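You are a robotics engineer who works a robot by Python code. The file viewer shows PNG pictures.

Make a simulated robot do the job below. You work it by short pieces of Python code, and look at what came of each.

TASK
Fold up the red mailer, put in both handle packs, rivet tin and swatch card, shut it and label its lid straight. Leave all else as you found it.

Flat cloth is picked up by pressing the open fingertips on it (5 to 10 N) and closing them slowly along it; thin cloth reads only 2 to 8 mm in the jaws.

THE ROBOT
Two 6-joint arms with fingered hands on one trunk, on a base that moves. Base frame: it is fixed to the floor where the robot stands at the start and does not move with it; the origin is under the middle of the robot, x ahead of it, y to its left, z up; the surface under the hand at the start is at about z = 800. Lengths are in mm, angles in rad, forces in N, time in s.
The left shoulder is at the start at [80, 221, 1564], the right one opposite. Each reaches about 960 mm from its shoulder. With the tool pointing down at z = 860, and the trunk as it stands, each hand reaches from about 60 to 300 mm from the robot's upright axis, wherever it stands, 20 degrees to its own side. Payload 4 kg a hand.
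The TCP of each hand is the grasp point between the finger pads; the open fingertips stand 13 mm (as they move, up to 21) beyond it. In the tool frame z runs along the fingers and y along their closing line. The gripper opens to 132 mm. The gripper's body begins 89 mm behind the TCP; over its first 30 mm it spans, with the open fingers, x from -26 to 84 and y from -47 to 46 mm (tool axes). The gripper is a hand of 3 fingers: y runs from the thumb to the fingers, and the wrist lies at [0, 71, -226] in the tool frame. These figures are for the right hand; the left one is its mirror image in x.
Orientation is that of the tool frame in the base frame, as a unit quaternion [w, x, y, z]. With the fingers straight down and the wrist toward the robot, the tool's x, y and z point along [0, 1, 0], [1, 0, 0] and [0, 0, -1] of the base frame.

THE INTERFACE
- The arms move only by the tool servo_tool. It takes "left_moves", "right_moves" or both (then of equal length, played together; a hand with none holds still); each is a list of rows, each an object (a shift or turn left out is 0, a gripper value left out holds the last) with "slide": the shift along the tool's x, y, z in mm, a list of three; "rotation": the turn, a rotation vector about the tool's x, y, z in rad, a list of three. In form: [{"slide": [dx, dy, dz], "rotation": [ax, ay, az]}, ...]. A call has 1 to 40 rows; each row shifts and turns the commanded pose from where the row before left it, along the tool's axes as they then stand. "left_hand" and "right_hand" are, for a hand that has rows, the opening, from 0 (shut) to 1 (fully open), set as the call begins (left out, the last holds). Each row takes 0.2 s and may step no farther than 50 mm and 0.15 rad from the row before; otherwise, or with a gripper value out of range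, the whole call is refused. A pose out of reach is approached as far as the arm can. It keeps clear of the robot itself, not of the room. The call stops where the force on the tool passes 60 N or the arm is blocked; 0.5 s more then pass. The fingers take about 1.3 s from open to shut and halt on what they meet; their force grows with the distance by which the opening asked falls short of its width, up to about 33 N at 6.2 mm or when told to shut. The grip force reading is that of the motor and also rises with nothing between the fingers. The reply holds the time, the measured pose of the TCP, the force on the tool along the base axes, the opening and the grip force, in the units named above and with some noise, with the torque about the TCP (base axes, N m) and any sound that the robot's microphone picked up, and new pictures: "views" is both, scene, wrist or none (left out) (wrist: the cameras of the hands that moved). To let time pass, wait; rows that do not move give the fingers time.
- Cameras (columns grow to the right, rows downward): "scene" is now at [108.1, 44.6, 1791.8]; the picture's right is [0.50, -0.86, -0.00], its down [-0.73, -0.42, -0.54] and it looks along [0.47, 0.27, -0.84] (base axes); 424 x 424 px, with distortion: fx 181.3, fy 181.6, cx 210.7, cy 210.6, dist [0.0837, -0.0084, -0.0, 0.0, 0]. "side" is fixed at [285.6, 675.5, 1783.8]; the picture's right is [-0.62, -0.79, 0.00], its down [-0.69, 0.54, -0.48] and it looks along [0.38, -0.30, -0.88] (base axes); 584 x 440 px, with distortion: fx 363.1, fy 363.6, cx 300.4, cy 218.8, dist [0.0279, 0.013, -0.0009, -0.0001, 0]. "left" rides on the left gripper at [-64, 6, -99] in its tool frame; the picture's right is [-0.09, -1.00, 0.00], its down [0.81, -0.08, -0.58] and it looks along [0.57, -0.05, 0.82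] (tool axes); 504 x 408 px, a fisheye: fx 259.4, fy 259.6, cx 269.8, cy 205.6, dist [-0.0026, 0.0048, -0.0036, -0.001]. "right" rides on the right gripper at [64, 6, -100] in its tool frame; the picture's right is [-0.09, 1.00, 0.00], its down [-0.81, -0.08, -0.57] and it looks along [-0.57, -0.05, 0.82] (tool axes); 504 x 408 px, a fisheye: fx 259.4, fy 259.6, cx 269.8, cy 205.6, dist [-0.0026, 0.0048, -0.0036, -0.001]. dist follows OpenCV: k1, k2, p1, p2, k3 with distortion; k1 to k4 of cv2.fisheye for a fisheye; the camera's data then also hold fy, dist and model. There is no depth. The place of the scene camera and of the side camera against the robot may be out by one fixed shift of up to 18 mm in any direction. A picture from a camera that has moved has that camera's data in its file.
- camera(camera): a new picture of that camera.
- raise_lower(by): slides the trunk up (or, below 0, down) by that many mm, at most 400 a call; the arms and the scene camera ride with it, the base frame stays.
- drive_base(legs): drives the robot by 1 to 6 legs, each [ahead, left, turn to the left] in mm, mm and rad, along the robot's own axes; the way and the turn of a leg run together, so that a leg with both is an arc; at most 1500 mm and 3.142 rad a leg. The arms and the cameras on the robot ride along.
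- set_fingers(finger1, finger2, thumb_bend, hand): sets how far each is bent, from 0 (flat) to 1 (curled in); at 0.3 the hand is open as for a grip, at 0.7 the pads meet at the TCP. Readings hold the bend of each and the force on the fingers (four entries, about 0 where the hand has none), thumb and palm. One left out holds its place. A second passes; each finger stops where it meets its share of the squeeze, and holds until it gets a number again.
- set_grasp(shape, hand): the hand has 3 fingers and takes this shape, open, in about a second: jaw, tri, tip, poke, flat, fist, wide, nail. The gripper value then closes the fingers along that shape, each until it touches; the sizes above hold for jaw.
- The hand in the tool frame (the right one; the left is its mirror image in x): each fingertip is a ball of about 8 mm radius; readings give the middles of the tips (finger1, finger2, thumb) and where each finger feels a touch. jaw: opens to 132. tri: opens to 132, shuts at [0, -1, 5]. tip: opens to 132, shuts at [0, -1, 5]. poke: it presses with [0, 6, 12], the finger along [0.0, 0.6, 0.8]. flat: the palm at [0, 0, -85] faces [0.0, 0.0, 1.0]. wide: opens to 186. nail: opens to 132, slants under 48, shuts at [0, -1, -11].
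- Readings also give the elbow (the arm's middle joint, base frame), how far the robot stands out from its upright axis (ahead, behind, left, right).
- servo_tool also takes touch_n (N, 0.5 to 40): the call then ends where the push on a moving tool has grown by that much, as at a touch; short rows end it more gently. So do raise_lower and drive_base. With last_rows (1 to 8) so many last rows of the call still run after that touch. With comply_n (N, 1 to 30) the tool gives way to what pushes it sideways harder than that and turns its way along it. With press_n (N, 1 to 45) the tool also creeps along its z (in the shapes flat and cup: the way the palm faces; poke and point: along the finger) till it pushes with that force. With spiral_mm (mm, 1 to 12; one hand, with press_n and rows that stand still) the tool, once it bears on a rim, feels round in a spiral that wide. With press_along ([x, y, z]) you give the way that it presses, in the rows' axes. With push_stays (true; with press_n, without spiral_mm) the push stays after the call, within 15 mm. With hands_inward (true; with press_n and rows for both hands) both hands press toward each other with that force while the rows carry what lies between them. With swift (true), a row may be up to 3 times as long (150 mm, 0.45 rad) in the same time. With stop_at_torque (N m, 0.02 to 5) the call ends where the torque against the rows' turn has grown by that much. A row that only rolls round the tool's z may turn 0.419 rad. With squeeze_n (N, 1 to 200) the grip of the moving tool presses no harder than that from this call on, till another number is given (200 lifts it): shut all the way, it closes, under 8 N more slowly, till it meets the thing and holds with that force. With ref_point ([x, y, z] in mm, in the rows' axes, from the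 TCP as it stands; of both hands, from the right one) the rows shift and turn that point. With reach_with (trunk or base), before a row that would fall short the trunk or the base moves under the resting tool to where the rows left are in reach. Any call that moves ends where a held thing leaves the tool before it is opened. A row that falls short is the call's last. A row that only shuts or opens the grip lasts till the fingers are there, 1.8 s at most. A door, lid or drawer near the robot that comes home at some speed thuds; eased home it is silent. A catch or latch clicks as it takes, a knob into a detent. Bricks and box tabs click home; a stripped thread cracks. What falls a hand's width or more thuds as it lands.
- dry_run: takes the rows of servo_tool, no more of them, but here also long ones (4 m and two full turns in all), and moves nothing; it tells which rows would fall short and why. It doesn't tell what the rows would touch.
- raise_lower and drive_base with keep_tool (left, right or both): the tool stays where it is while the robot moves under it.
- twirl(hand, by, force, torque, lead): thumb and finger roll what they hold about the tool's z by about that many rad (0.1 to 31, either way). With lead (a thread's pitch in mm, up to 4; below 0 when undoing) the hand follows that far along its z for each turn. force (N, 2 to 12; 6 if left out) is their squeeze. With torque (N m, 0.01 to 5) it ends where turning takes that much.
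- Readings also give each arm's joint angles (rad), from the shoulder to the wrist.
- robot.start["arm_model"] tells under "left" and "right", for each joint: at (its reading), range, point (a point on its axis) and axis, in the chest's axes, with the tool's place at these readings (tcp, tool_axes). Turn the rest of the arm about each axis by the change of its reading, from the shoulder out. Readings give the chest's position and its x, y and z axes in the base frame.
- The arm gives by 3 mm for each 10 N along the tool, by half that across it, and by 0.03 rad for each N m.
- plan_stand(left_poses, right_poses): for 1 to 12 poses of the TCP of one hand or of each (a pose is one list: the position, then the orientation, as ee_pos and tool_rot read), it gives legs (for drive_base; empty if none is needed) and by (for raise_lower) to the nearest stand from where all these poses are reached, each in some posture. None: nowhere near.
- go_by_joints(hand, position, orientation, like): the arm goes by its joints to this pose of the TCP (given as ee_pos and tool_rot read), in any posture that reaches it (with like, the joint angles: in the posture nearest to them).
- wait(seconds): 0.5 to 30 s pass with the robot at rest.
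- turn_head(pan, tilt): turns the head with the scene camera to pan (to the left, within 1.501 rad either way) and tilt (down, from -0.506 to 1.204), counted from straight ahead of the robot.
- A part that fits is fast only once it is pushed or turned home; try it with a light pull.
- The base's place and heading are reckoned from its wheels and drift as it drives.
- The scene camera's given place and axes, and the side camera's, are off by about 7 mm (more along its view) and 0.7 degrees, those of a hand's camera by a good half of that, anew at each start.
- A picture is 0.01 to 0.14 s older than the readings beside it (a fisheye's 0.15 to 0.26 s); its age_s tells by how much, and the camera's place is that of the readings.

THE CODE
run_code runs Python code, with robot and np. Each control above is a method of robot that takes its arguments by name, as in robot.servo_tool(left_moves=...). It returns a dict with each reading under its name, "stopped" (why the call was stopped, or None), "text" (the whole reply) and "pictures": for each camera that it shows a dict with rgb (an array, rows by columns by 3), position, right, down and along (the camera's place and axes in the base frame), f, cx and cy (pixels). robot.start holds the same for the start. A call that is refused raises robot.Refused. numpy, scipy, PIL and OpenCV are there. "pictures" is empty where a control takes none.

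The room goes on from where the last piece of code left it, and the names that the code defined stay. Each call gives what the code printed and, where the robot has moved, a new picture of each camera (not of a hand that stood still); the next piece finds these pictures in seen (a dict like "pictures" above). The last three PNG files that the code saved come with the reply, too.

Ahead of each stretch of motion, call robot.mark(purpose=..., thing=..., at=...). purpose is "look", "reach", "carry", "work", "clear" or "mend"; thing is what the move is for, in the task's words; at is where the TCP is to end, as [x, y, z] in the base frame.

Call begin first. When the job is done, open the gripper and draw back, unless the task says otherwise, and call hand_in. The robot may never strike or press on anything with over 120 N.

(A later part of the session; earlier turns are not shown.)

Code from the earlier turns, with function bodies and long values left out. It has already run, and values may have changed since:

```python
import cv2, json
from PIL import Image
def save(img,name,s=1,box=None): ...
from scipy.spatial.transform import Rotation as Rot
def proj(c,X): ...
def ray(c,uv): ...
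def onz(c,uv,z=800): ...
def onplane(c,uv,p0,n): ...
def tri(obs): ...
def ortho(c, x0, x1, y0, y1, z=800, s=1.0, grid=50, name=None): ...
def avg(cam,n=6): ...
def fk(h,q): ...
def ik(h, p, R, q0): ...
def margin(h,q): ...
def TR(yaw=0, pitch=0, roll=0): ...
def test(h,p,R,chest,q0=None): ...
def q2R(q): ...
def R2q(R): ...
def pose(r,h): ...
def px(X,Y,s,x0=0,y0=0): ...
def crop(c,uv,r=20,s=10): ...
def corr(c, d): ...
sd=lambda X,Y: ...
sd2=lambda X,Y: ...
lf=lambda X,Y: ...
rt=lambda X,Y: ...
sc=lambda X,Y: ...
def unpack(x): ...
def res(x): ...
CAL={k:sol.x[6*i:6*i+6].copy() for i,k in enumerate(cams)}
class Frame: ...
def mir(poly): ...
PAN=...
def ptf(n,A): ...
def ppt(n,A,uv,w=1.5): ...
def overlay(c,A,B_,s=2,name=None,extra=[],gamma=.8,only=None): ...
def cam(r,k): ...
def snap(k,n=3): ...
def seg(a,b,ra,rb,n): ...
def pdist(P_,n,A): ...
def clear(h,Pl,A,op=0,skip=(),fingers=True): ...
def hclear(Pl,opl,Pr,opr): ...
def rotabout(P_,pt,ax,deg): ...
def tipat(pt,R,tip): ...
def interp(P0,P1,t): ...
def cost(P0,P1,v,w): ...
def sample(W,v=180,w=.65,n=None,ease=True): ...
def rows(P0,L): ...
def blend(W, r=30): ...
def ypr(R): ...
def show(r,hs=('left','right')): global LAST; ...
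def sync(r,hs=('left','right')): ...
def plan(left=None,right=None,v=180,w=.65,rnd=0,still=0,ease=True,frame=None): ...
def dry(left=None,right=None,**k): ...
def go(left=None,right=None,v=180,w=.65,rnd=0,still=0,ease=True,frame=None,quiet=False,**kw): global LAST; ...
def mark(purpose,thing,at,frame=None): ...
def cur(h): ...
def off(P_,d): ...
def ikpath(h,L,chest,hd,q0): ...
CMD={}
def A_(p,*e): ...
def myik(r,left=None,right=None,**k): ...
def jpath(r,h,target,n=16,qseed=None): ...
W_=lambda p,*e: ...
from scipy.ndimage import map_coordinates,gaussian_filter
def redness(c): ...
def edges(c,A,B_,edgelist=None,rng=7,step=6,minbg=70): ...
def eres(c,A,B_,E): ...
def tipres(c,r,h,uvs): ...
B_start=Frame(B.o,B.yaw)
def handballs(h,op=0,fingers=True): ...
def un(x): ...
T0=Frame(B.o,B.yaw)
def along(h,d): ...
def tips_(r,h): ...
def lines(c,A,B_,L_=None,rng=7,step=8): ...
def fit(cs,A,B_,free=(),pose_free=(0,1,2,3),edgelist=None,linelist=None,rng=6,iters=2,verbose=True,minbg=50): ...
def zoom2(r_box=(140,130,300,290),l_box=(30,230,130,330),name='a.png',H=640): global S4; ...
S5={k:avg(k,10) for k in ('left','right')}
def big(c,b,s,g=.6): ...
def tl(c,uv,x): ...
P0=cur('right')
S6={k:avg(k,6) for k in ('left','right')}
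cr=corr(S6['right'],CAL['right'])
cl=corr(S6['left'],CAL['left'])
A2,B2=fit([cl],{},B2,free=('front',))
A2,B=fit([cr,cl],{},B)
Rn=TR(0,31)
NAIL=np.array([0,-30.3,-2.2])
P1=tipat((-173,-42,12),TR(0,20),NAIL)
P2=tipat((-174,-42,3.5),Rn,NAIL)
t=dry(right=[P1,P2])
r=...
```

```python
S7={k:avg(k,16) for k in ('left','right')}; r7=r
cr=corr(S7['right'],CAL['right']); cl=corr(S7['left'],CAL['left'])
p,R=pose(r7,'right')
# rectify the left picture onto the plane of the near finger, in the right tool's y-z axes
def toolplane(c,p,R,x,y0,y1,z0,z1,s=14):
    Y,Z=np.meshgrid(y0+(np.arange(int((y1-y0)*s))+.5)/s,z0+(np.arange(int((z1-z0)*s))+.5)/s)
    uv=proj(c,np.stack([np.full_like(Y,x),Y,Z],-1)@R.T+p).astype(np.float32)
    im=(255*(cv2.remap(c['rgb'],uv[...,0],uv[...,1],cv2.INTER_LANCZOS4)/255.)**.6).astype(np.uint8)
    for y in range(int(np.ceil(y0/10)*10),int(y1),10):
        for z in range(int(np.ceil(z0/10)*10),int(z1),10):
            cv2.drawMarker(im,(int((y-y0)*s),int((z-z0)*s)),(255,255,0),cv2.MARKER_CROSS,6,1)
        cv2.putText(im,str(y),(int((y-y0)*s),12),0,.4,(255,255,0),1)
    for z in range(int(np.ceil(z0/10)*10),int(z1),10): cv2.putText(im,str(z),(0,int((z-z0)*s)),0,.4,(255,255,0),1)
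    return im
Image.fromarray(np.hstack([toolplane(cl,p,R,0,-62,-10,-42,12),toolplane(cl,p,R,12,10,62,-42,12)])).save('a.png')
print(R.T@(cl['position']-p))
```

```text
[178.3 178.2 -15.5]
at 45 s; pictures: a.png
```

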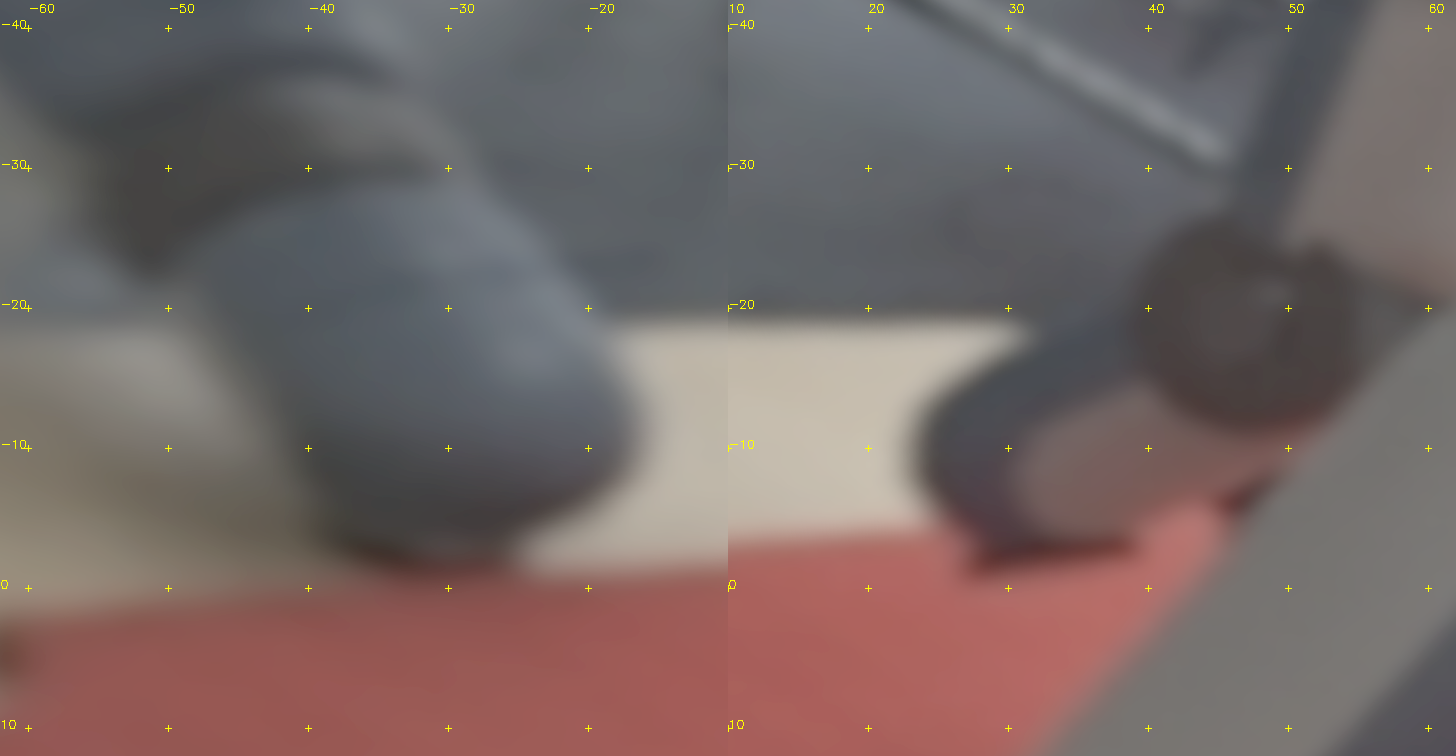

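```python
P0=cur('right')
mark('work','red mailer',off(P0,(13,0,0))[0])
r=go(right=[off(P0,(13,0,0))],v=12,ease=False,still=3,press_n=3,press_along=along('right',(0,0,-1)))
print(tips_(r,'right'),r.get('right_touch'),r['right_mean force'])
zoom2(l_box=(10,200,130,320))
```

```text
t 47.9 stopped: None {}
left uvw [ 0.3 57.4 14.5] ypr [179.9  -0.1   5.4] cmd-meas [-0.2  1.8  0.2] F [ 4.5  3.8 27.5] op 10.9 gf 0.1 ff [26.4, 0.0, 0.0, 0.0, 0.0, 0.0]
right uvw [-138.   -42.3   14.7] ypr [ 0.2 30.  -0.3] cmd-meas [ 1.9  0.4 -2.8] F [-11.1  -1.7   2.4] op 46.7 gf 0.0 ff [0.0, 0.0, 0.0, 0.1, 13.9, 0.0]
[[-117.5  -30.2   39.6]
 [-117.6  -53.5   39.1]
 [-172.6  -41.8    7.4]] [None, None, [2.1, -33.1, -2.3]] [-11.67, -1.47, 5.26]
at 48 s; pictures: scene, right, side, a.png
```

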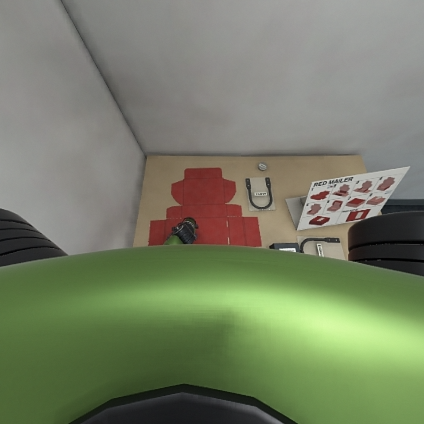

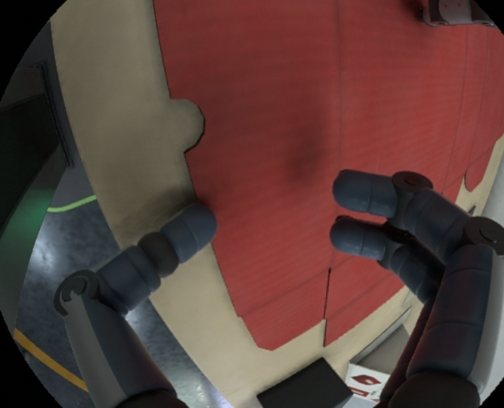

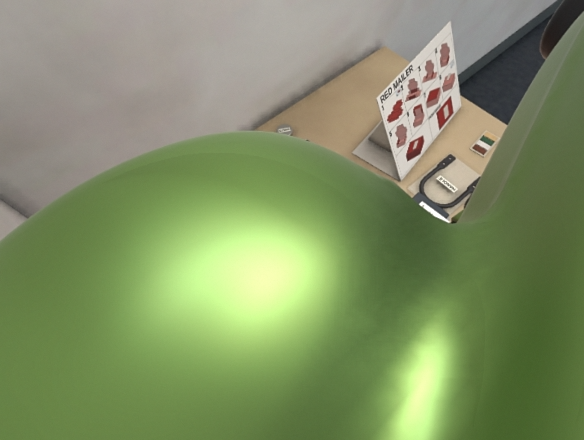

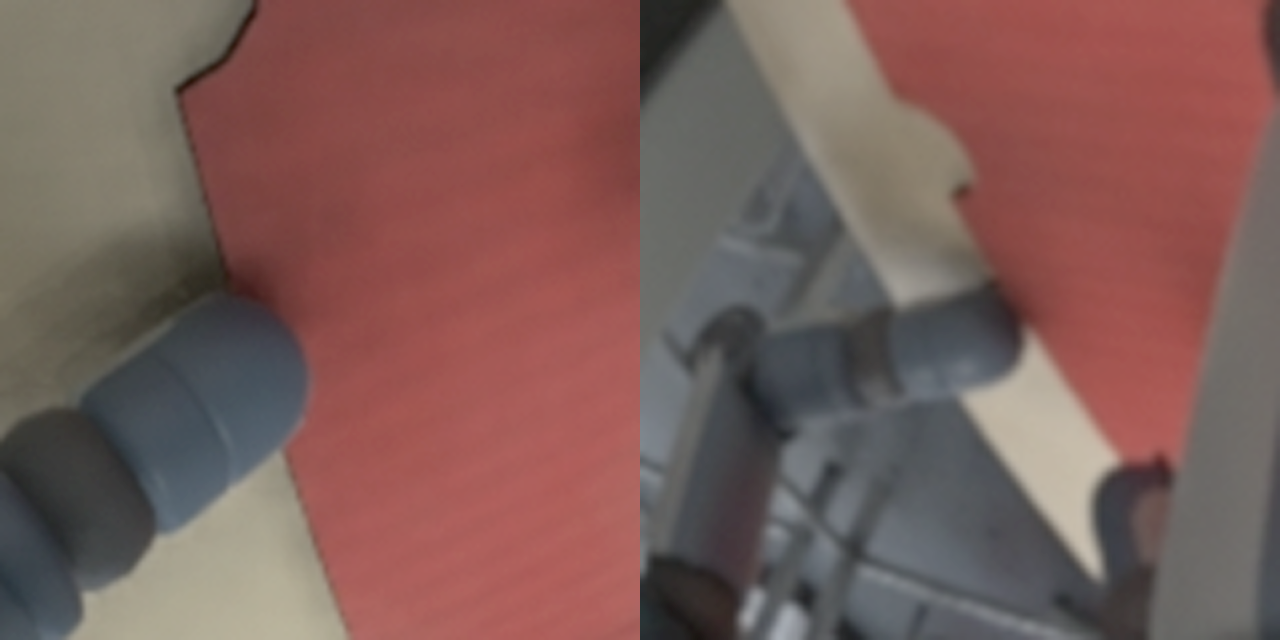

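```python
P0=cur('right')
r=go(right=[off(P0,(0,0,9))],v=14,ease=False,still=2,press_n=8,press_along=along('right',(1,0,0)))
print(tips_(r,'right'),r.get('right_touch'),r.get('right_mean force'))
zoom2(l_box=(10,200,130,320))
```

```text
t 49.3 stopped: None {}
left uvw [ 0.9 58.4 15.4] ypr [179.9  -0.3   5.5] cmd-meas [-0.8  0.9 -0.7] F [ 5.9  3.8 24.8] op 11.0 gf 0.1 ff [25.3, 0.0, 0.0, 0.0, 0.1, 0.0]
right uvw [-139.9  -45.3   22.1] ypr [ 0.4 30.3 -0.4] cmd-meas [ 3.8  3.5 -1.2] F [-10.1  -0.5  -1.6] op 43.6 gf 0.1 ff [0.0, 0.1, 0.0, 0.0, 9.7, 0.0]
[[-119.5  -33.2   47.1]
 [-119.6  -56.5   46.6]
 [-172.9  -45.8   17.2]] [None, None, [3.6, -29.7, -2.1]] [-9.17, -2.19, -0.96]
at 49 s; pictures: scene, right, side, a.png
```

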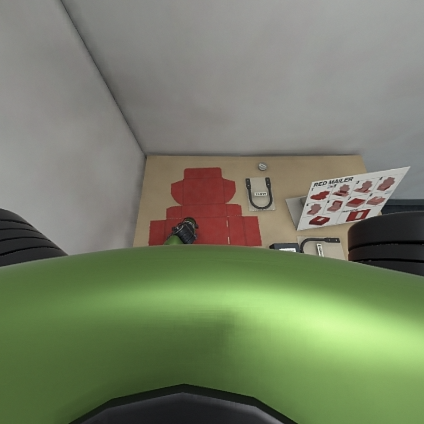

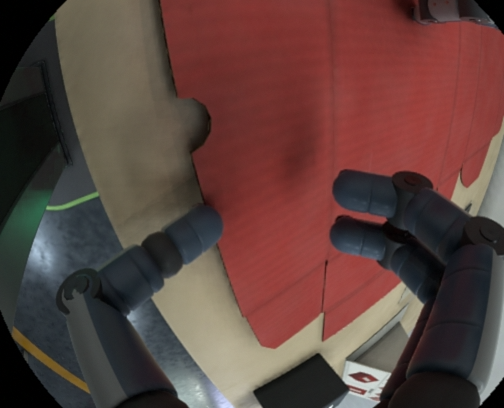

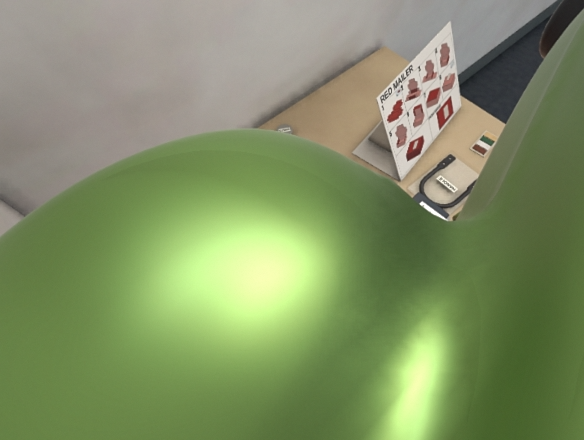

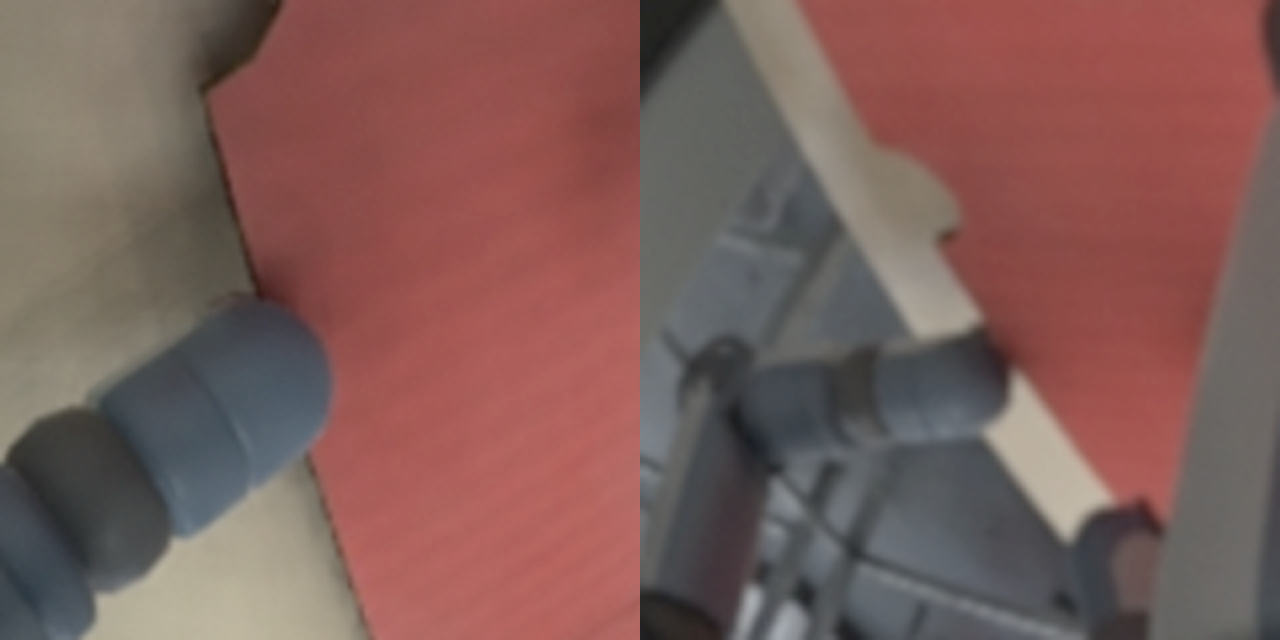

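```python
P0=cur('right'); n0=P0[0]+P0[1]@NAIL; print(n0)
c0=np.array([-90,n0[1],0.]); rad=np.hypot(*(n0-c0)[[0,2]]); a0=np.degrees(np.arctan2(n0[2],-(n0[0]+90))); print(rad,a0)
W=[]
for t in np.linspace(0,1,7)[1:]:
    a=np.radians(a0+(50-a0)*t); W.append(tipat(c0+[-rad*np.cos(a)-0,0,rad*np.sin(a)],TR(0,31-19*t),NAIL))
print([hclear(cur('left'),10,w,44) for w in W[-2:]]); myik(r,right=W,v=30)
mark('work','red mailer',W[-1][0])
r=go(right=W,v=30,ease=False,still=2,press_n=7,press_along=along('right',(np.cos(.17),0,-np.sin(.17))))
print(tips_(r,'right'),r.get('right_touch'),r.get('right_mean force'))
zoom2(r_box=(100,100,400,400),l_box=(0,150,220,370))
```

```text
[-163.3  -41.9    7.4]
73.69117317013685 5.729993774672596
[(28, 'wrist', 'wrist'), (22, 'wrist', 'cam')]
right 0.58/0 0.63/0 0.61/5 0.56/5 0.51/5 0.46/5 0.41/5 0.36/5 0.31/5 0.29/5 [-0.91, -0.29, 0.0, 1.69, 0.37, -1.72, 0.87]
t 52.2 stopped: None {}
left uvw [ 1.2 58.  16. ] ypr [179.8  -0.1   5.5] cmd-meas [-1.1  1.3 -1.3] F [ 4.4  1.7 27.3] op 10.8 gf 0.1 ff [26.8, 0.1, 0.1, 0.1, 0.5, 0.0]
right uvw [-96.7 -41.7  55.7] ypr [ 0.1 12.2  0.1] cmd-meas [-10.6  -0.1   4.9] F [-1.  -0.8 -0.1] op 43.7 gf 0.0 ff [0.1, 0.0, 0.1, 0.0, 0.0, 0.1]
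[[ -69.5  -29.8   73.2]
 [ -69.9  -53.1   72.6]
 [-129.6  -42.1   61.3]] None [0.31, -0.23, -0.01]
at 52 s; pictures: scene, right, side, a.png
```

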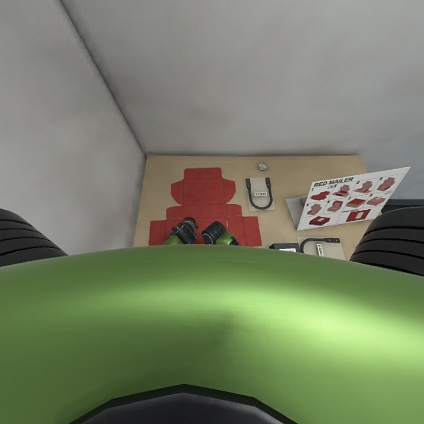

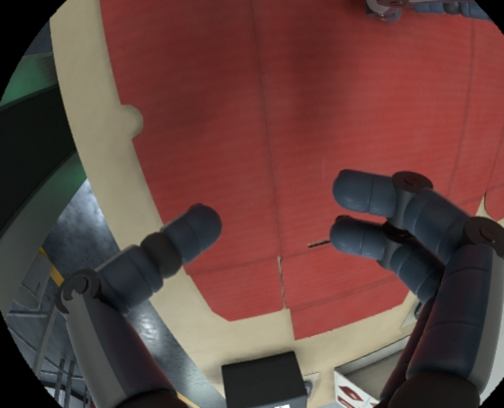

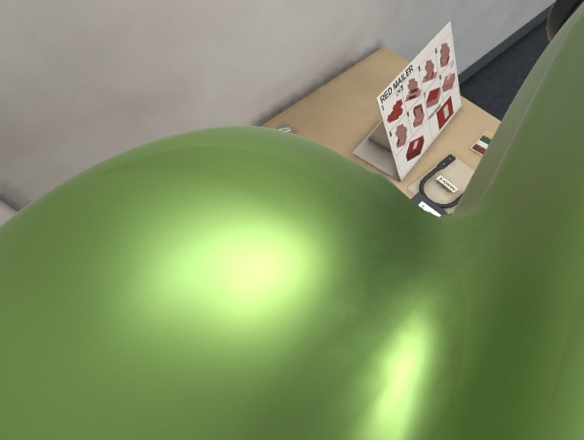

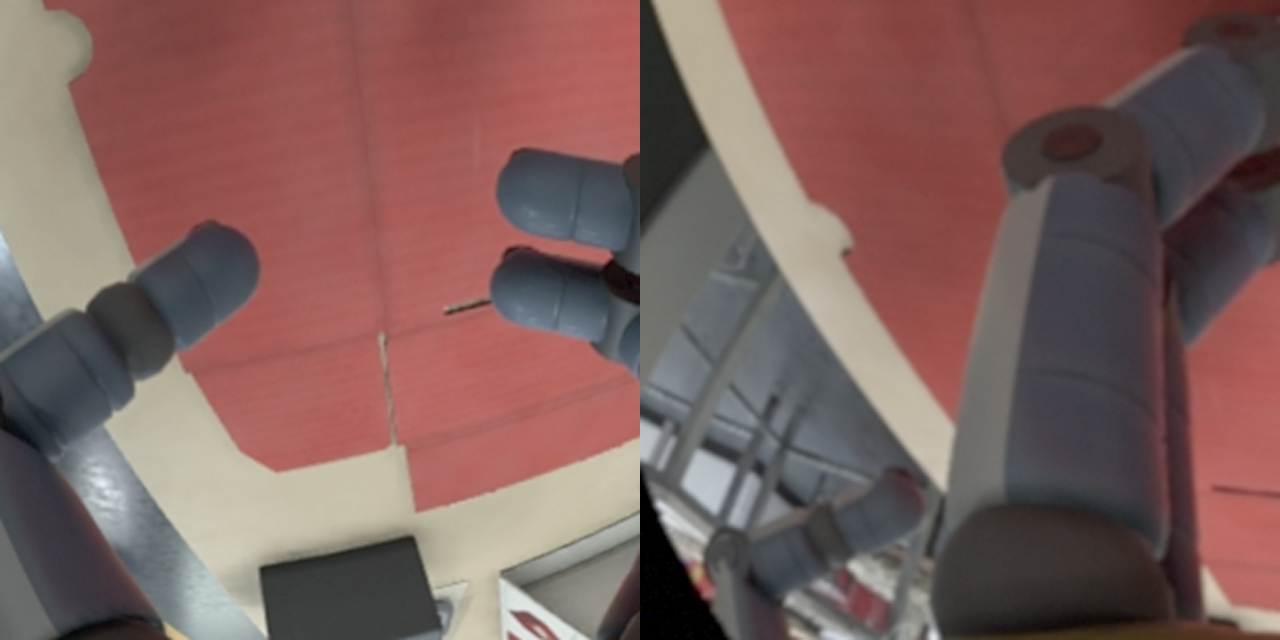

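```python
sync(r,['right'])
cr=snap('right',5); cl=snap('left',5)
A2,B2=fit([cr,cl],{},B,rng=10); A2,B2=fit([cr,cl],{},B2,free=('front',)); fit([cr],{},B2,free=('front',)); fit([cl],{},B2,free=('front',))
Image.fromarray(np.hstack([big(S6['left'],(0,40,150,340),3),big(cl,(0,40,150,340),3),big(cr,(90,70,390,370),3)])).save('a.png')
```

```text
fit [(172, 0.43), (235, 0.71)] d [ 2.9 -0.8 -0.1] dyaw 1.08 {}
fit [(180, 0.52), (244, 0.5)] d [ 0.9 -0.4 -0.9] dyaw -0.15 {'front': 1.9}
fit [(179, 0.73)] d [ 1.4 -1.3 -0.7] dyaw -0.26 {'front': 5.2}
fit [(244, 0.51)] d [-1.   0.6  0. ] dyaw 0.03 {'front': 1.2}
at 52 s; pictures: a.png
```

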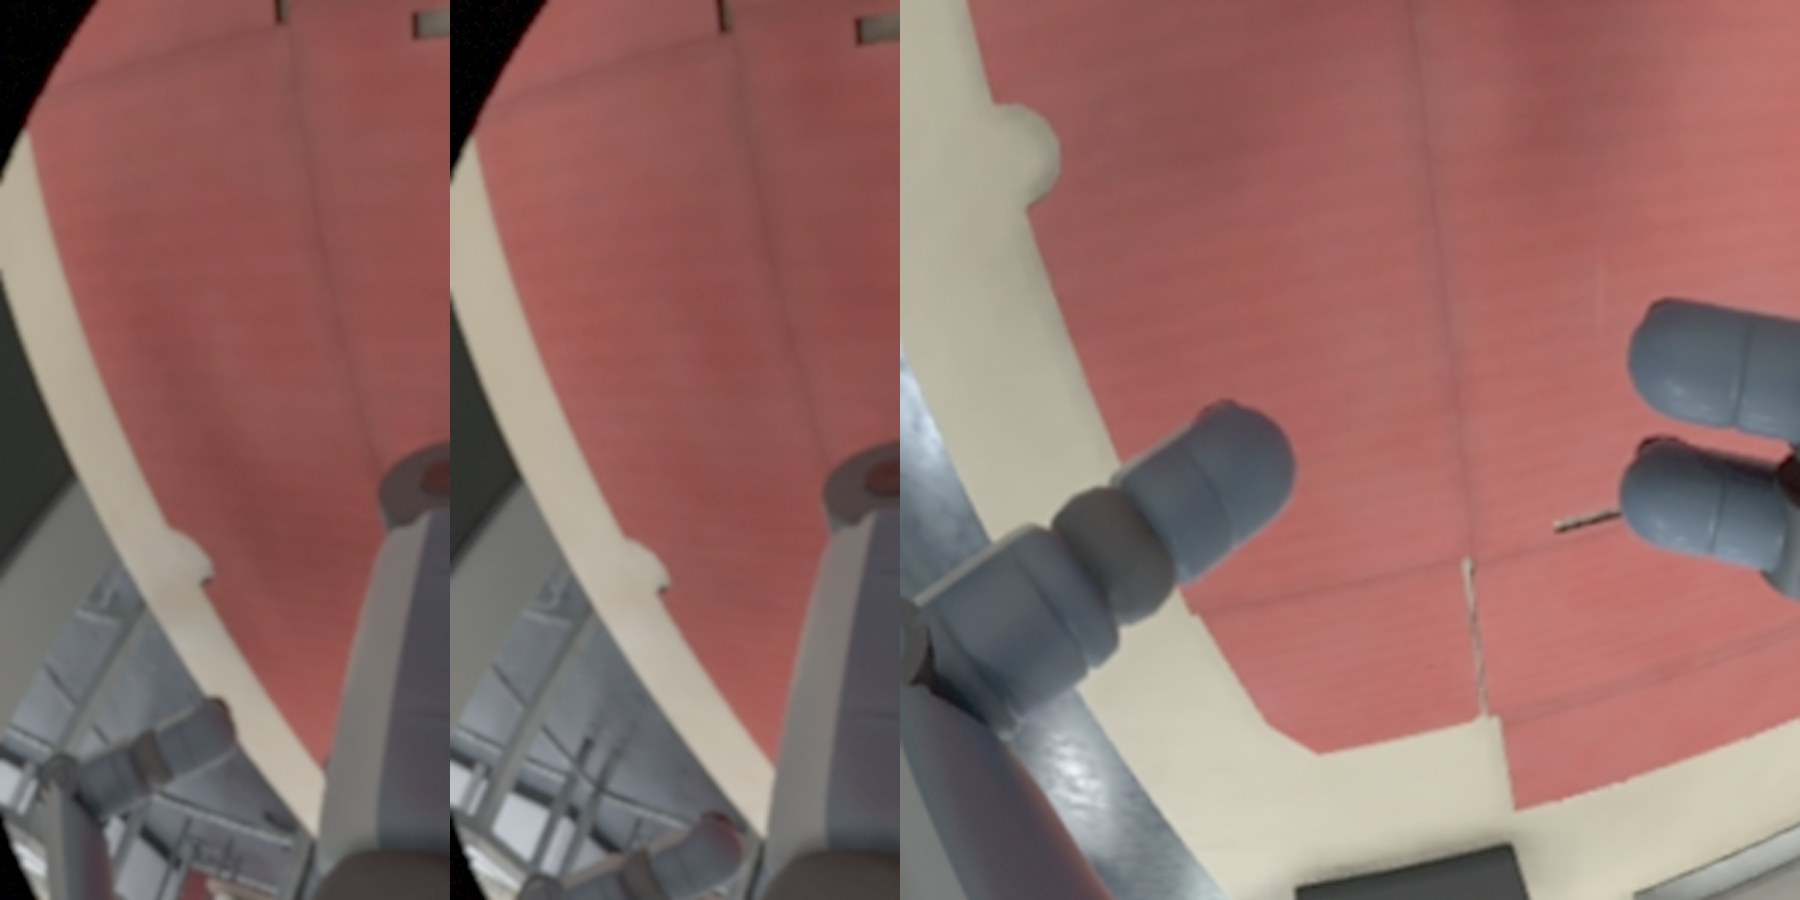

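```python
A2,B=fit([cr,cl],{},B)
print(T0.l(B.o),B.yaw-T0.yaw)
# check the table edge in the right picture
for uv in [(72,20),(85,100),(103,180),(190,340),(215,375)]: print(T0.l(onz(cr,uv,800.5)))
Pp=tipat((-125,-75,8),TR(0,12),NAIL)
mark('mend','red mailer',Pp[0])
r=go(right=[Pp],v=120,quiet=True)
r=go(right=[off(Pp,(0,0,-16))],v=15,ease=False,touch_n=5); 
r=robot.servo_tool(left_moves=[{}]*3,press_n=13); sync(r,['left']); show(r); print(tips_(r,'right'),r['right_touch'])
```

```text
fit [(178, 0.41), (246, 0.77)] d [ 2.8 -0.8 -0.1] dyaw 1.07 {}
[10.1  0.6 -0.2] 3.0185894651825627
[-180.6   60.3   -2.2]
[-181.3    9.6   -2.2]
[-186.1  -44.    -2.2]
[-183.  -257.7   -2.2]
[-183.4 -390.6   -2.2]
t 55.1 stopped: stopped in row 6 (right hand): the force on the tool changed by as much as was asked; the commanded pose now lies on the row's line, as far along as the tool got {}
left uvw [-0.7 58.8 16.6] ypr [178.8  -0.1   5.5] cmd-meas [-1.   1.3 -1.7] F [ 4.1  1.7 27.5] op 10.8 gf 0.1 ff [28.0, 0.0, 0.1, 0.1, 0.0, 0.0]
right uvw [-96.2 -75.9   6.4] ypr [ 0.  12.   0.2] cmd-meas [  1.3   0.9 -10.2] F [-0.6 -0.2  1.6] op 43.9 gf 0.1 ff [0.0, 0.0, 0.0, 0.1, 1.8, 0.1]
t 56.2 stopped: None {}
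left uvw [ 1.3 60.7 16.7] ypr [178.8  -0.5   5.8] cmd-meas [0. 0. 0.] F [ 6.5 -1.  15.3] op 10.3 gf 0.0 ff [15.4, 0.1, 0.0, 0.0, 0.1, 0.1]
right uvw [-93.9 -75.5   5.3] ypr [-0.2 11.8  0.1] cmd-meas [-2.4 -0.4  1.1] F [0.4 0.5 3.8] op 44.2 gf 0.1 ff [0.0, 0.0, 0.1, 0.0, 3.3, 0.0]
[[ -66.5  -63.7   22.5]
 [ -66.9  -87.    21.9]
 [-126.7  -75.7   11.1]] [None, None, [-1.3, -30.3, -1.5]]
at 56 s; pictures: scene, right, side
```

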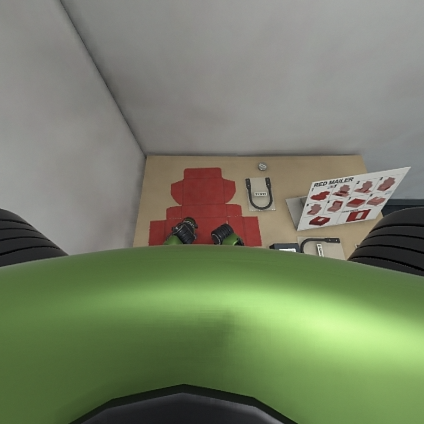

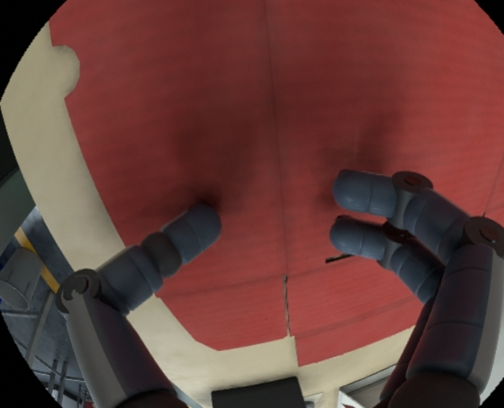

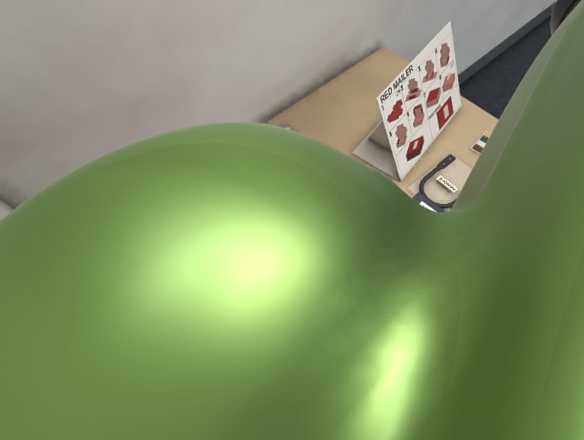

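```python
def table_edge(c,Fr,vs,u0=-200.7,z=None,rng=25):
    im=gaussian_filter(c['rgb'].astype(float),(.6,.6,0)); o=[]
    for v in vs:
        us=np.arange(u0-rng,u0+rng,.25); X=Fr.w(np.stack([us,np.full_like(us,v),np.full_like(us,-1.5)],-1)); uv=proj(c,X)
        if uv.min()<3 or uv[:,0].max()>im.shape[1]-4 or uv[:,1].max()>im.shape[0]-4: continue
        pr=map_coordinates(im[...,0]-im[...,2]*.7,[uv[:,1],uv[:,0]],order=1); g=np.gradient(gaussian_filter(pr,2)); i=g.argmax()
        o.append((v,round(float(us[i]),1)))
    return o
print(table_edge(cr,T0,range(-350,100,50)))
print(table_edge(cl,T0,range(-150,150,50)))
rp=np.array(r['robot x, y, heading']); print(rp)
tgtB=Frame(T0.w((-200.7+46,0,0)),T0.yaw)
dyaw=np.radians(tgtB.yaw-B.yaw)
newpos=tgtB.w(B.l([rp[0],rp[1],800]))[:2]
leg=Rot.from_euler('z',-(rp[2]+dyaw/2)).as_matrix()[:2,:2]@(newpos-rp[:2]); print(leg,dyaw)
```

```text
[(-350, -198.9), (-300, -198.7), (-250, -198.7), (-200, -197.9), (-150, -176.9), (-100, -197.7), (-50, -197.4), (0, -196.9), (50, -196.7)]
[(-150, -200.7), (-100, -201.2), (-50, -199.7), (0, -199.4)]
[242.7 443.    0.1]
[-166.2   12.3] -0.052684324933450453
at 56 s; pictures: none, as the robot has not moved
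```

```python
mark('carry','red mailer',tgtB.w(cur('left')[0]),Frame([0,0,0],0))
r=go(right=[off(cur('right'),(0,0,-1.5))],v=10,quiet=True)
def robotframe(r): 
    a=r['robot x, y, heading']; return Frame([a[0],a[1],0],np.degrees(a[2]))
ra=r; pl0=B.l(pose(r,'left')[0]); pr0=B.l(pose(r,'right')[0])
r=robot.drive_base(legs=[[float(leg[0]),float(leg[1]),float(dyaw)]]); 
Fa,Fb=robotframe(ra),robotframe(r)
B=Frame(Fb.w(Fa.l(B.o)),B.yaw+Fb.yaw-Fa.yaw); sync(r); show(r); print(r['robot x, y, heading'])
cr=snap('right',4); cl=snap('left',4); cs=snap('side',4)
A2,B2=fit([cr,cl],{},B,rng=12); A2,B2=fit([cr,cl],{},B2); print(T0.l(B2.o),B2.yaw-T0.yaw)
print(table_edge(cr,T0,range(-450,100,50)))
overlay(cr,{},B2,2,'a.png'); overlay(cs,{},B2,2,'b.png');
```

```text
t 59.3 stopped: None {}
left uvw [-1.1 58.4 16.5] ypr [179.1   0.4   5.8] cmd-meas [0. 0. 0.] F [-4.  -1.1 16.8] op 11.3 gf 0.0 ff [24.4, 0.0, 0.1, 0.0, 0.0, 0.0]
right uvw [-93.5 -78.1   2.8] ypr [-0.1 12.   0.2] cmd-meas [0. 0. 0.] F [-0.2 -0.6 -0.4] op 44.6 gf 0.0 ff [0.0, 0.0, 0.1, 0.1, 0.0, 0.1]
[73.8, 451.7, 0.004]
fit [(1, 0.38), (70, 1.73)] d [ 8.   6.1 -0.7] dyaw -4.20 {}
fit [(1, 0.49), (62, 1.04)] d [ 0.2  0.5 -0. ] dyaw 0.06 {}
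[-148.5    7.8   -0.9] -4.274654460216456
[(-450, -217.4), (-400, -217.7), (-350, -216.9), (-300, -216.4), (-250, -216.2), (-200, -215.7), (-150, -214.9), (-100, -201.4), (-50, -214.2), (0, -177.9)]
at 59 s; pictures: scene, right, left, side, a.png, b.png
```

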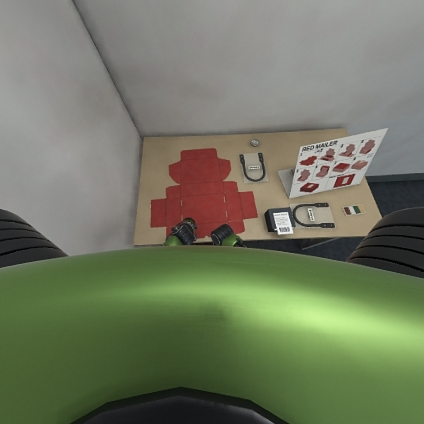

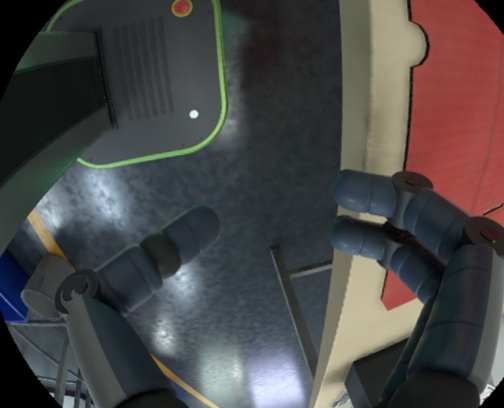

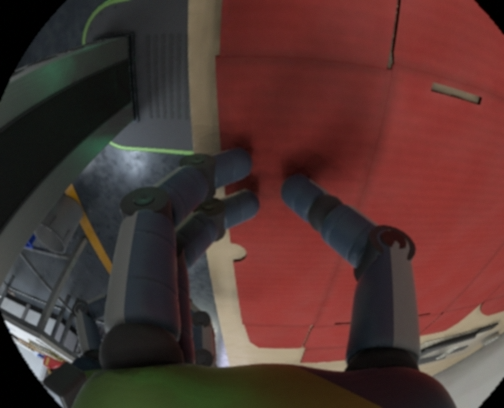

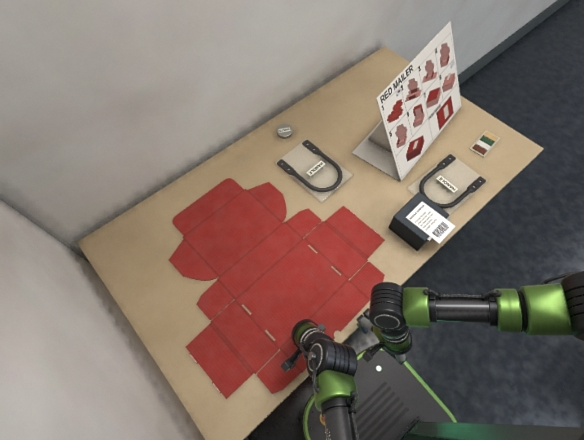

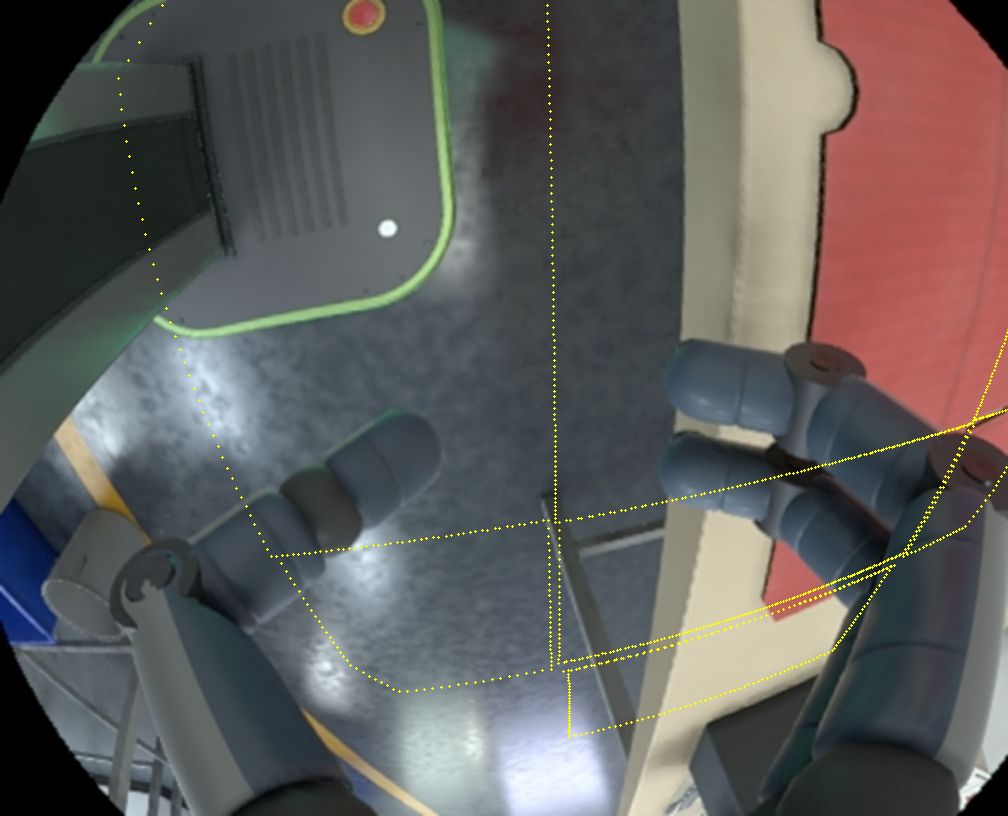

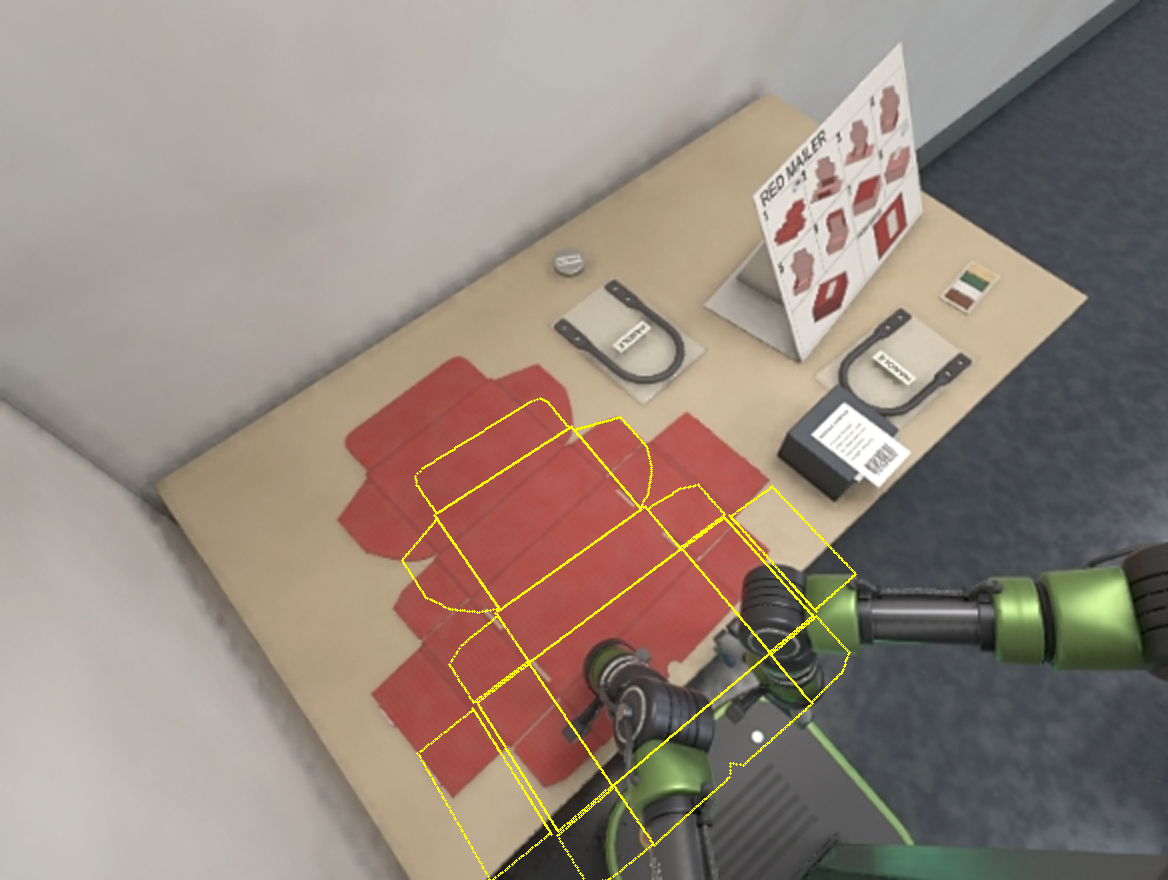

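```python
from scipy.optimize import minimize
def coarse(cs_,A,B_,span=40,only=None):
    pts=[];ring=[]
    for n in PAN:
        if only and n not in only: continue
        poly=np.array(PAN[n][3],np.float32); lo=poly.min(0);hi=poly.max(0)
        g=[(a,b) for a in np.arange(lo[0]+3,hi[0],8) for b in np.arange(lo[1]+3,hi[1],8) if cv2.pointPolygonTest(poly,(float(a),float(b)),False)>0]
        if g: pts.append(ppt(n,A,g))
    pts=np.vstack(pts); M=[]
    for c in cs_:
        Rd,im=redness(c); red=(Rd/(im[...,0]+5)>.42)&(im[...,0]>35); tab=(~red)&(im[...,0]>90)&(im[...,0]>im[...,2]*1.1)
        M.append(gaussian_filter(red.astype(float)-tab.astype(float),1.5))
    def f(x):
        F_=Frame([x[0],x[1],B_.o[2]],x[2]/3); s=0
        for c,m in zip(cs_,M):
            uv=proj(c,F_.w(pts)); s+=map_coordinates(m,[uv[:,1],uv[:,0]],order=1).mean()
        return -s
    best=min((minimize(f,np.r_[B_.o[:2]+d,B_.yaw*3],method='Nelder-Mead',options={'initial_simplex':np.r_[B_.o[:2]+d,B_.yaw*3]+np.vstack([np.zeros(3),np.eye(3)*12]),'xatol':.2}) for d in ([0,0],[span,0],[-span,0])),key=lambda s:s.fun)
    return Frame([best.x[0],best.x[1],B_.o[2]],best.x[2]/3)
Bs=coarse([cs],{},B_start); _,Bs=fit([cs],{},Bs,pose_free=(0,1,3),rng=3,linelist=[])
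print('in table frame',B_start.l(Bs.o),Bs.yaw-B_start.yaw)
_,B2=fit([cr,cl],{},Bs,rng=16,iters=2); _,B2=fit([cr,cl],{},B2)
def set_table(Bnow,Bside):
    global T0
    yaw=Bnow.yaw-(Bside.yaw-B_start.yaw); Rz=Rot.from_euler('z',yaw,degrees=True).as_matrix()
    o=Bnow.o-Rz@B_start.l(Bside.o); o[2]=Bnow.o[2]; T0=Frame(o,yaw)
B=B2; set_table(B,Bs); print(T0.o,T0.yaw); print(table_edge(cl,T0,range(-100,200,50))); show(r)
overlay(cl,{},B,2,'a.png');
```

```text
fit [(322, 0.18)] d [-1.2 -1.   0. ] dyaw 0.08 {}
in table frame [-11.2  -1.2   0. ] 2.7316068881099103
fit [(33, 0.83), (171, 0.54)] d [ 1.  -3.6 -1.2] dyaw -0.59 {}
fit [(39, 0.52), (192, 0.51)] d [0. 0. 0.] dyaw 0.01 {}
[552.8 489.8 801.9] 3.1251190043178987
[(-100, -199.7), (-50, -199.4), (0, -188.7), (50, -180.2), (100, -198.4)]
t 59.3 stopped: None {}
left uvw [-143.4   67.6   17. ] ypr [176.4   0.4   5.8] cmd-meas [0. 0. 0.] F [-4.  -0.9 16.8] op 11.3 gf 0.0 ff [24.4, 0.0, 0.1, 0.0, 0.0, 0.0]
right uvw [-242.1  -64.4    3.3] ypr [-2.8 12.   0.2] cmd-meas [0. 0. 0.] F [-0.3 -0.6 -0.4] op 44.6 gf 0.0 ff [0.0, 0.0, 0.1, 0.1, 0.0, 0.1]
at 59 s; pictures: a.png
```

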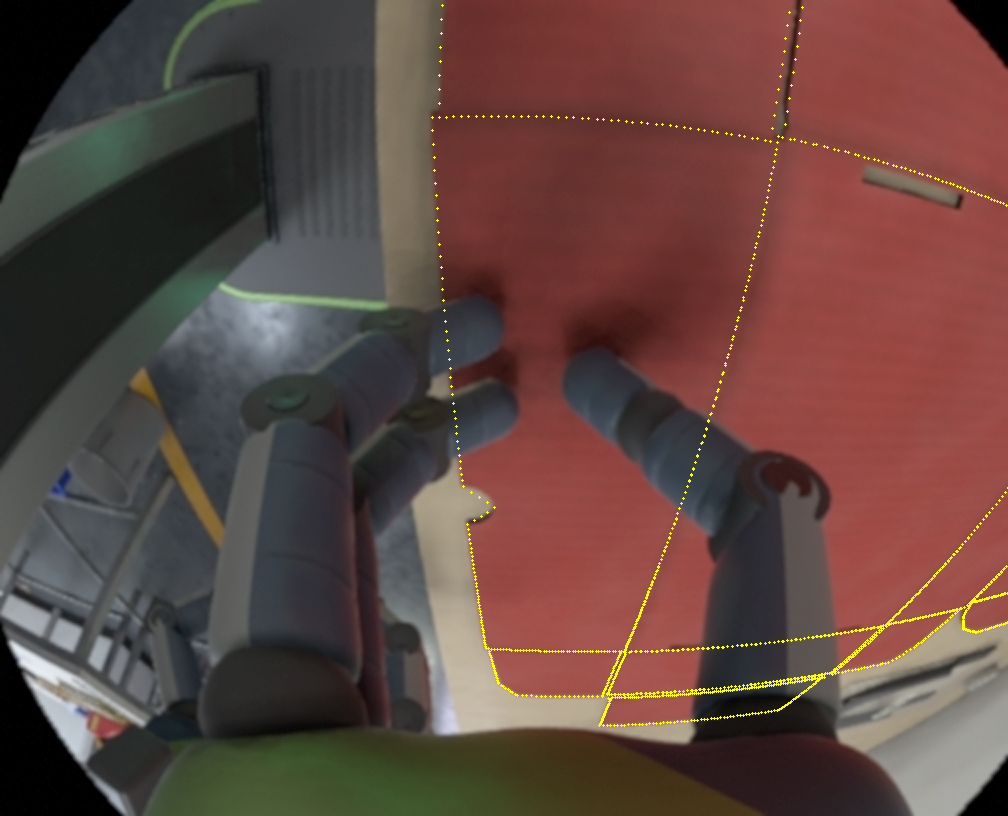

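```python
tgtB=Frame(T0.w((-200.7+46,0,0)),T0.yaw)
THB=np.array([0,-30.9,-12.1])
def lidpose(th,rho,pitch=42,q=(278,-168),A=None):
    A=A or {'back':th,'lid':min(12,th*.4)}
    pt=ppt('dR',A,q,-8.5)
    R=Rot.from_rotvec(np.array([0,-1,0])*np.radians(rho)).as_matrix()@TR(90,pitch)
    return tipat(pt,R,THB),A
ch=np.array(r['chest position']); hd=np.degrees(r['robot x, y, heading'][2])
HOLD2=A_((8,25,17),-180,-20,0)
Bkeep=B; B=tgtB
for pitch in (42,):
  for sched in ([15,25,40,55,70,80,88],):
    q=np.array(r['right_joint angles']); Pp=CMD['right']
    for th,rho in zip((6,25,45,70,95,110,122),sched):
        P_,A=lidpose(th,rho,pitch); P1=B.pose(*P_); o,q=ikpath('right',sample([Pp,P1],300,1),ch,hd,q); Pp=P1
        print(th,rho,P_[0],min(o),q.round(2).tolist(),clear('right',P_,A,44),clear('left',HOLD2,A,10,skip=('base',))[0],hclear(HOLD2,10,P_,44))
B=Bkeep
```

```text
6 15 [ 274.8 -136.9   27. ] (0.39, 5, 1.49) [-0.05, 0.48, 0.0, 0.53, 0.05, -0.75, -1.61] [(-1, 'fing', 'dR'), (40, 'fing', 'lid')] (50, 'fing', 'front') (239, 'fing', 'fing')
25 25 [ 251.9 -136.9   99.5] (0.94, 3, 0.97) [-0.05, 0.14, 0.0, 1.24, 0.04, -0.94, -1.59] [(-1, 'fing', 'dR'), (38, 'fing', 'lid')] (50, 'fing', 'front') (226, 'fing', 'fing')
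45 40 [ 206.4 -136.9  152. ] (0.96, 3, 1.61) [-0.05, -0.13, 0.0, 1.61, 0.05, -0.78, -1.6] [(-1, 'fing', 'dR'), (35, 'fing', 'lid')] (50, 'fing', 'front') (192, 'body', 'fing')
70 55 [ 132.9 -136.9  188.9] (0.74, 1, 1.83) [-0.05, -0.42, 0.0, 1.83, 0.07, -0.46, -1.64] [(-1, 'fing', 'dR'), (29, 'fing', 'lid')] (50, 'fing', 'front') (150, 'neck', 'fing')
95 70 [  50.2 -136.9  191.4] (0.52, 1, 1.79) [-0.05, -0.63, 0.0, 1.79, -0.45, 0.07, -1.12] [(-1, 'fing', 'dR'), (22, 'fing', 'lid')] (39, 'fing', 'lid') (112, 'neck', 'fing')
110 80 [   2.6 -136.9  175.7] (0.48, 1, 1.61) [-0.06, -0.68, 0.0, 1.61, -0.06, 0.46, -1.51] [(-1, 'fing', 'dR'), (17, 'fing', 'lid')] (7, 'body', 'lid') (96, 'wrist', 'fing')
122 88 [ -31.7 -136.9  154.5] (0.51, 1, 1.39) [-0.08, -0.64, 0.0, 1.39, -0.01, 0.78, -1.56] [(-1, 'fing', 'dR'), (14, 'fing', 'lid')] (-27, 'body', 'lid') (91, 'wrist', 'fing')
at 59 s; pictures: none, as the robot has not moved
```

```python
LD=A_((2,20,22),-180,0,0)
hook0=tgtB.pose(*tipat((278,-222,40),Rot.from_rotvec(np.array([0,-1,0])*np.radians(18)).as_matrix()@TR(90,42),THB)); hook0=B.inv(hook0)
Lw=[off(cur('left'),(3,0,28)),A_((-30,28,50),-180,0,2),LD]
Rw=[A_((-235,-95,70),10,18,0),A_((-80,-165,125),55,28,-8),hook0]
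print(hook0[0]); myik(r,left=Lw,right=Rw,rnd=40)
S_=plan(Lw,Rw,rnd=40); print(min(hclear(B.inv(a),132,B.inv(b),44) for a,b in zip(S_['left'],S_['right'])), min(clear('right',B.inv(b),{},44)[0] for b in S_['right'][2:]))
t=dry(left=Lw,right=Rw,rnd=40); print(t)
if t.startswith('every'):
    mark('reach','red mailer',LD[0])
    r=go(left=Lw,right=Rw,rnd=40,left_hand=1.0)
    r=go(left=[off(LD,(0,0,-14))],v=15,ease=False,touch_n=5); print(tips_(r,'left'),r['left_touch'])
```

```text
[ 121.7 -195.7   51.1]
left 0.77/1 0.76/1 0.78/1 0.77/6 0.76/6 0.75/6 0.74/6 0.74/6 0.74/6 0.74/6 0.74/6 0.75/6 0.76/6 0.77/6 0.78/6 [-0.5, 0.03, 0.0, 1.23, -0.57, -0.74, -2.22]
right 0.36/5 0.29/5 0.25/5 0.23/5 0.24/5 0.26/5 0.30/5 0.35/5 0.44/5 0.55/5 0.67/5 0.79/5 0.92/5 0.92/3 0.76/3 [0.06, 0.37, 0.0, 0.79, 0.09, -0.86, -1.74]
(58, 'wrist', 'wrist') (38, 'fing', 'inR')
every row is in reach
left fingertips at the last pose, as now bent (base frame): [[522.0, 518.0, 818.0], [529.0, 495.0, 819.0], [555.0, 509.0, 820.0]]
right fingertips at the last pose, as now bent (base frame): [[662.0, 320.0, 878.0], [684.0, 321.0, 885.0], [688.0, 276.0, 843.0]]
t 63.2 stopped: None {}
left uvw [ 1.9 21.2 21.3] ypr [179.8  -0.1  -0.2] cmd-meas [ 0.1 -1.2  0.7] F [0.7 0.2 0.1] op 131.5 gf 0.1 ff [0.0, 0.1, 0.1, 0.0, 0.0, 0.0]
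right uvw [ 125.3 -198.4   50.5] ypr [102.7  39.4 -23.5] cmd-meas [-3.6  2.6  0.6] F [-0.  -0.1  0.3] op 44.6 gf 0.2 ff [0.0, 0.0, 0.0, 0.0, 0.0, 0.1]
t 64.9 stopped: stopped in row 5 (left hand): the force on the tool changed by as much as was asked; the commanded pose now lies on the row's line, as far along as the tool got {}
left uvw [ 2.7 19.  13.6] ypr [179.9   0.2  -0.2] cmd-meas [-0.7  1.  -5.6] F [-0.4  0.   2. ] op 130.7 gf 0.1 ff [0.4, 0.5, 0.1, 0.0, 0.8, 0.0]
right uvw [ 125.6 -197.7   50.9] ypr [102.6  39.3 -23.3] cmd-meas [-3.8  1.9  0.2] F [-0.1  0.2  0. ] op 44.6 gf 0.0 ff [0.1, 0.0, 0.0, 0.0, 0.1, 0.0]
[[-71.2  31.3   8.2]
 [-72.    6.9   8.3]
 [ 77.8  19.1   9.6]] [[-10.7, 73.6, 11.5], [11.6, 74.2, 12.2], [-0.3, -74.4, 11.7]]
at 65 s; pictures: scene, right, left, side
```

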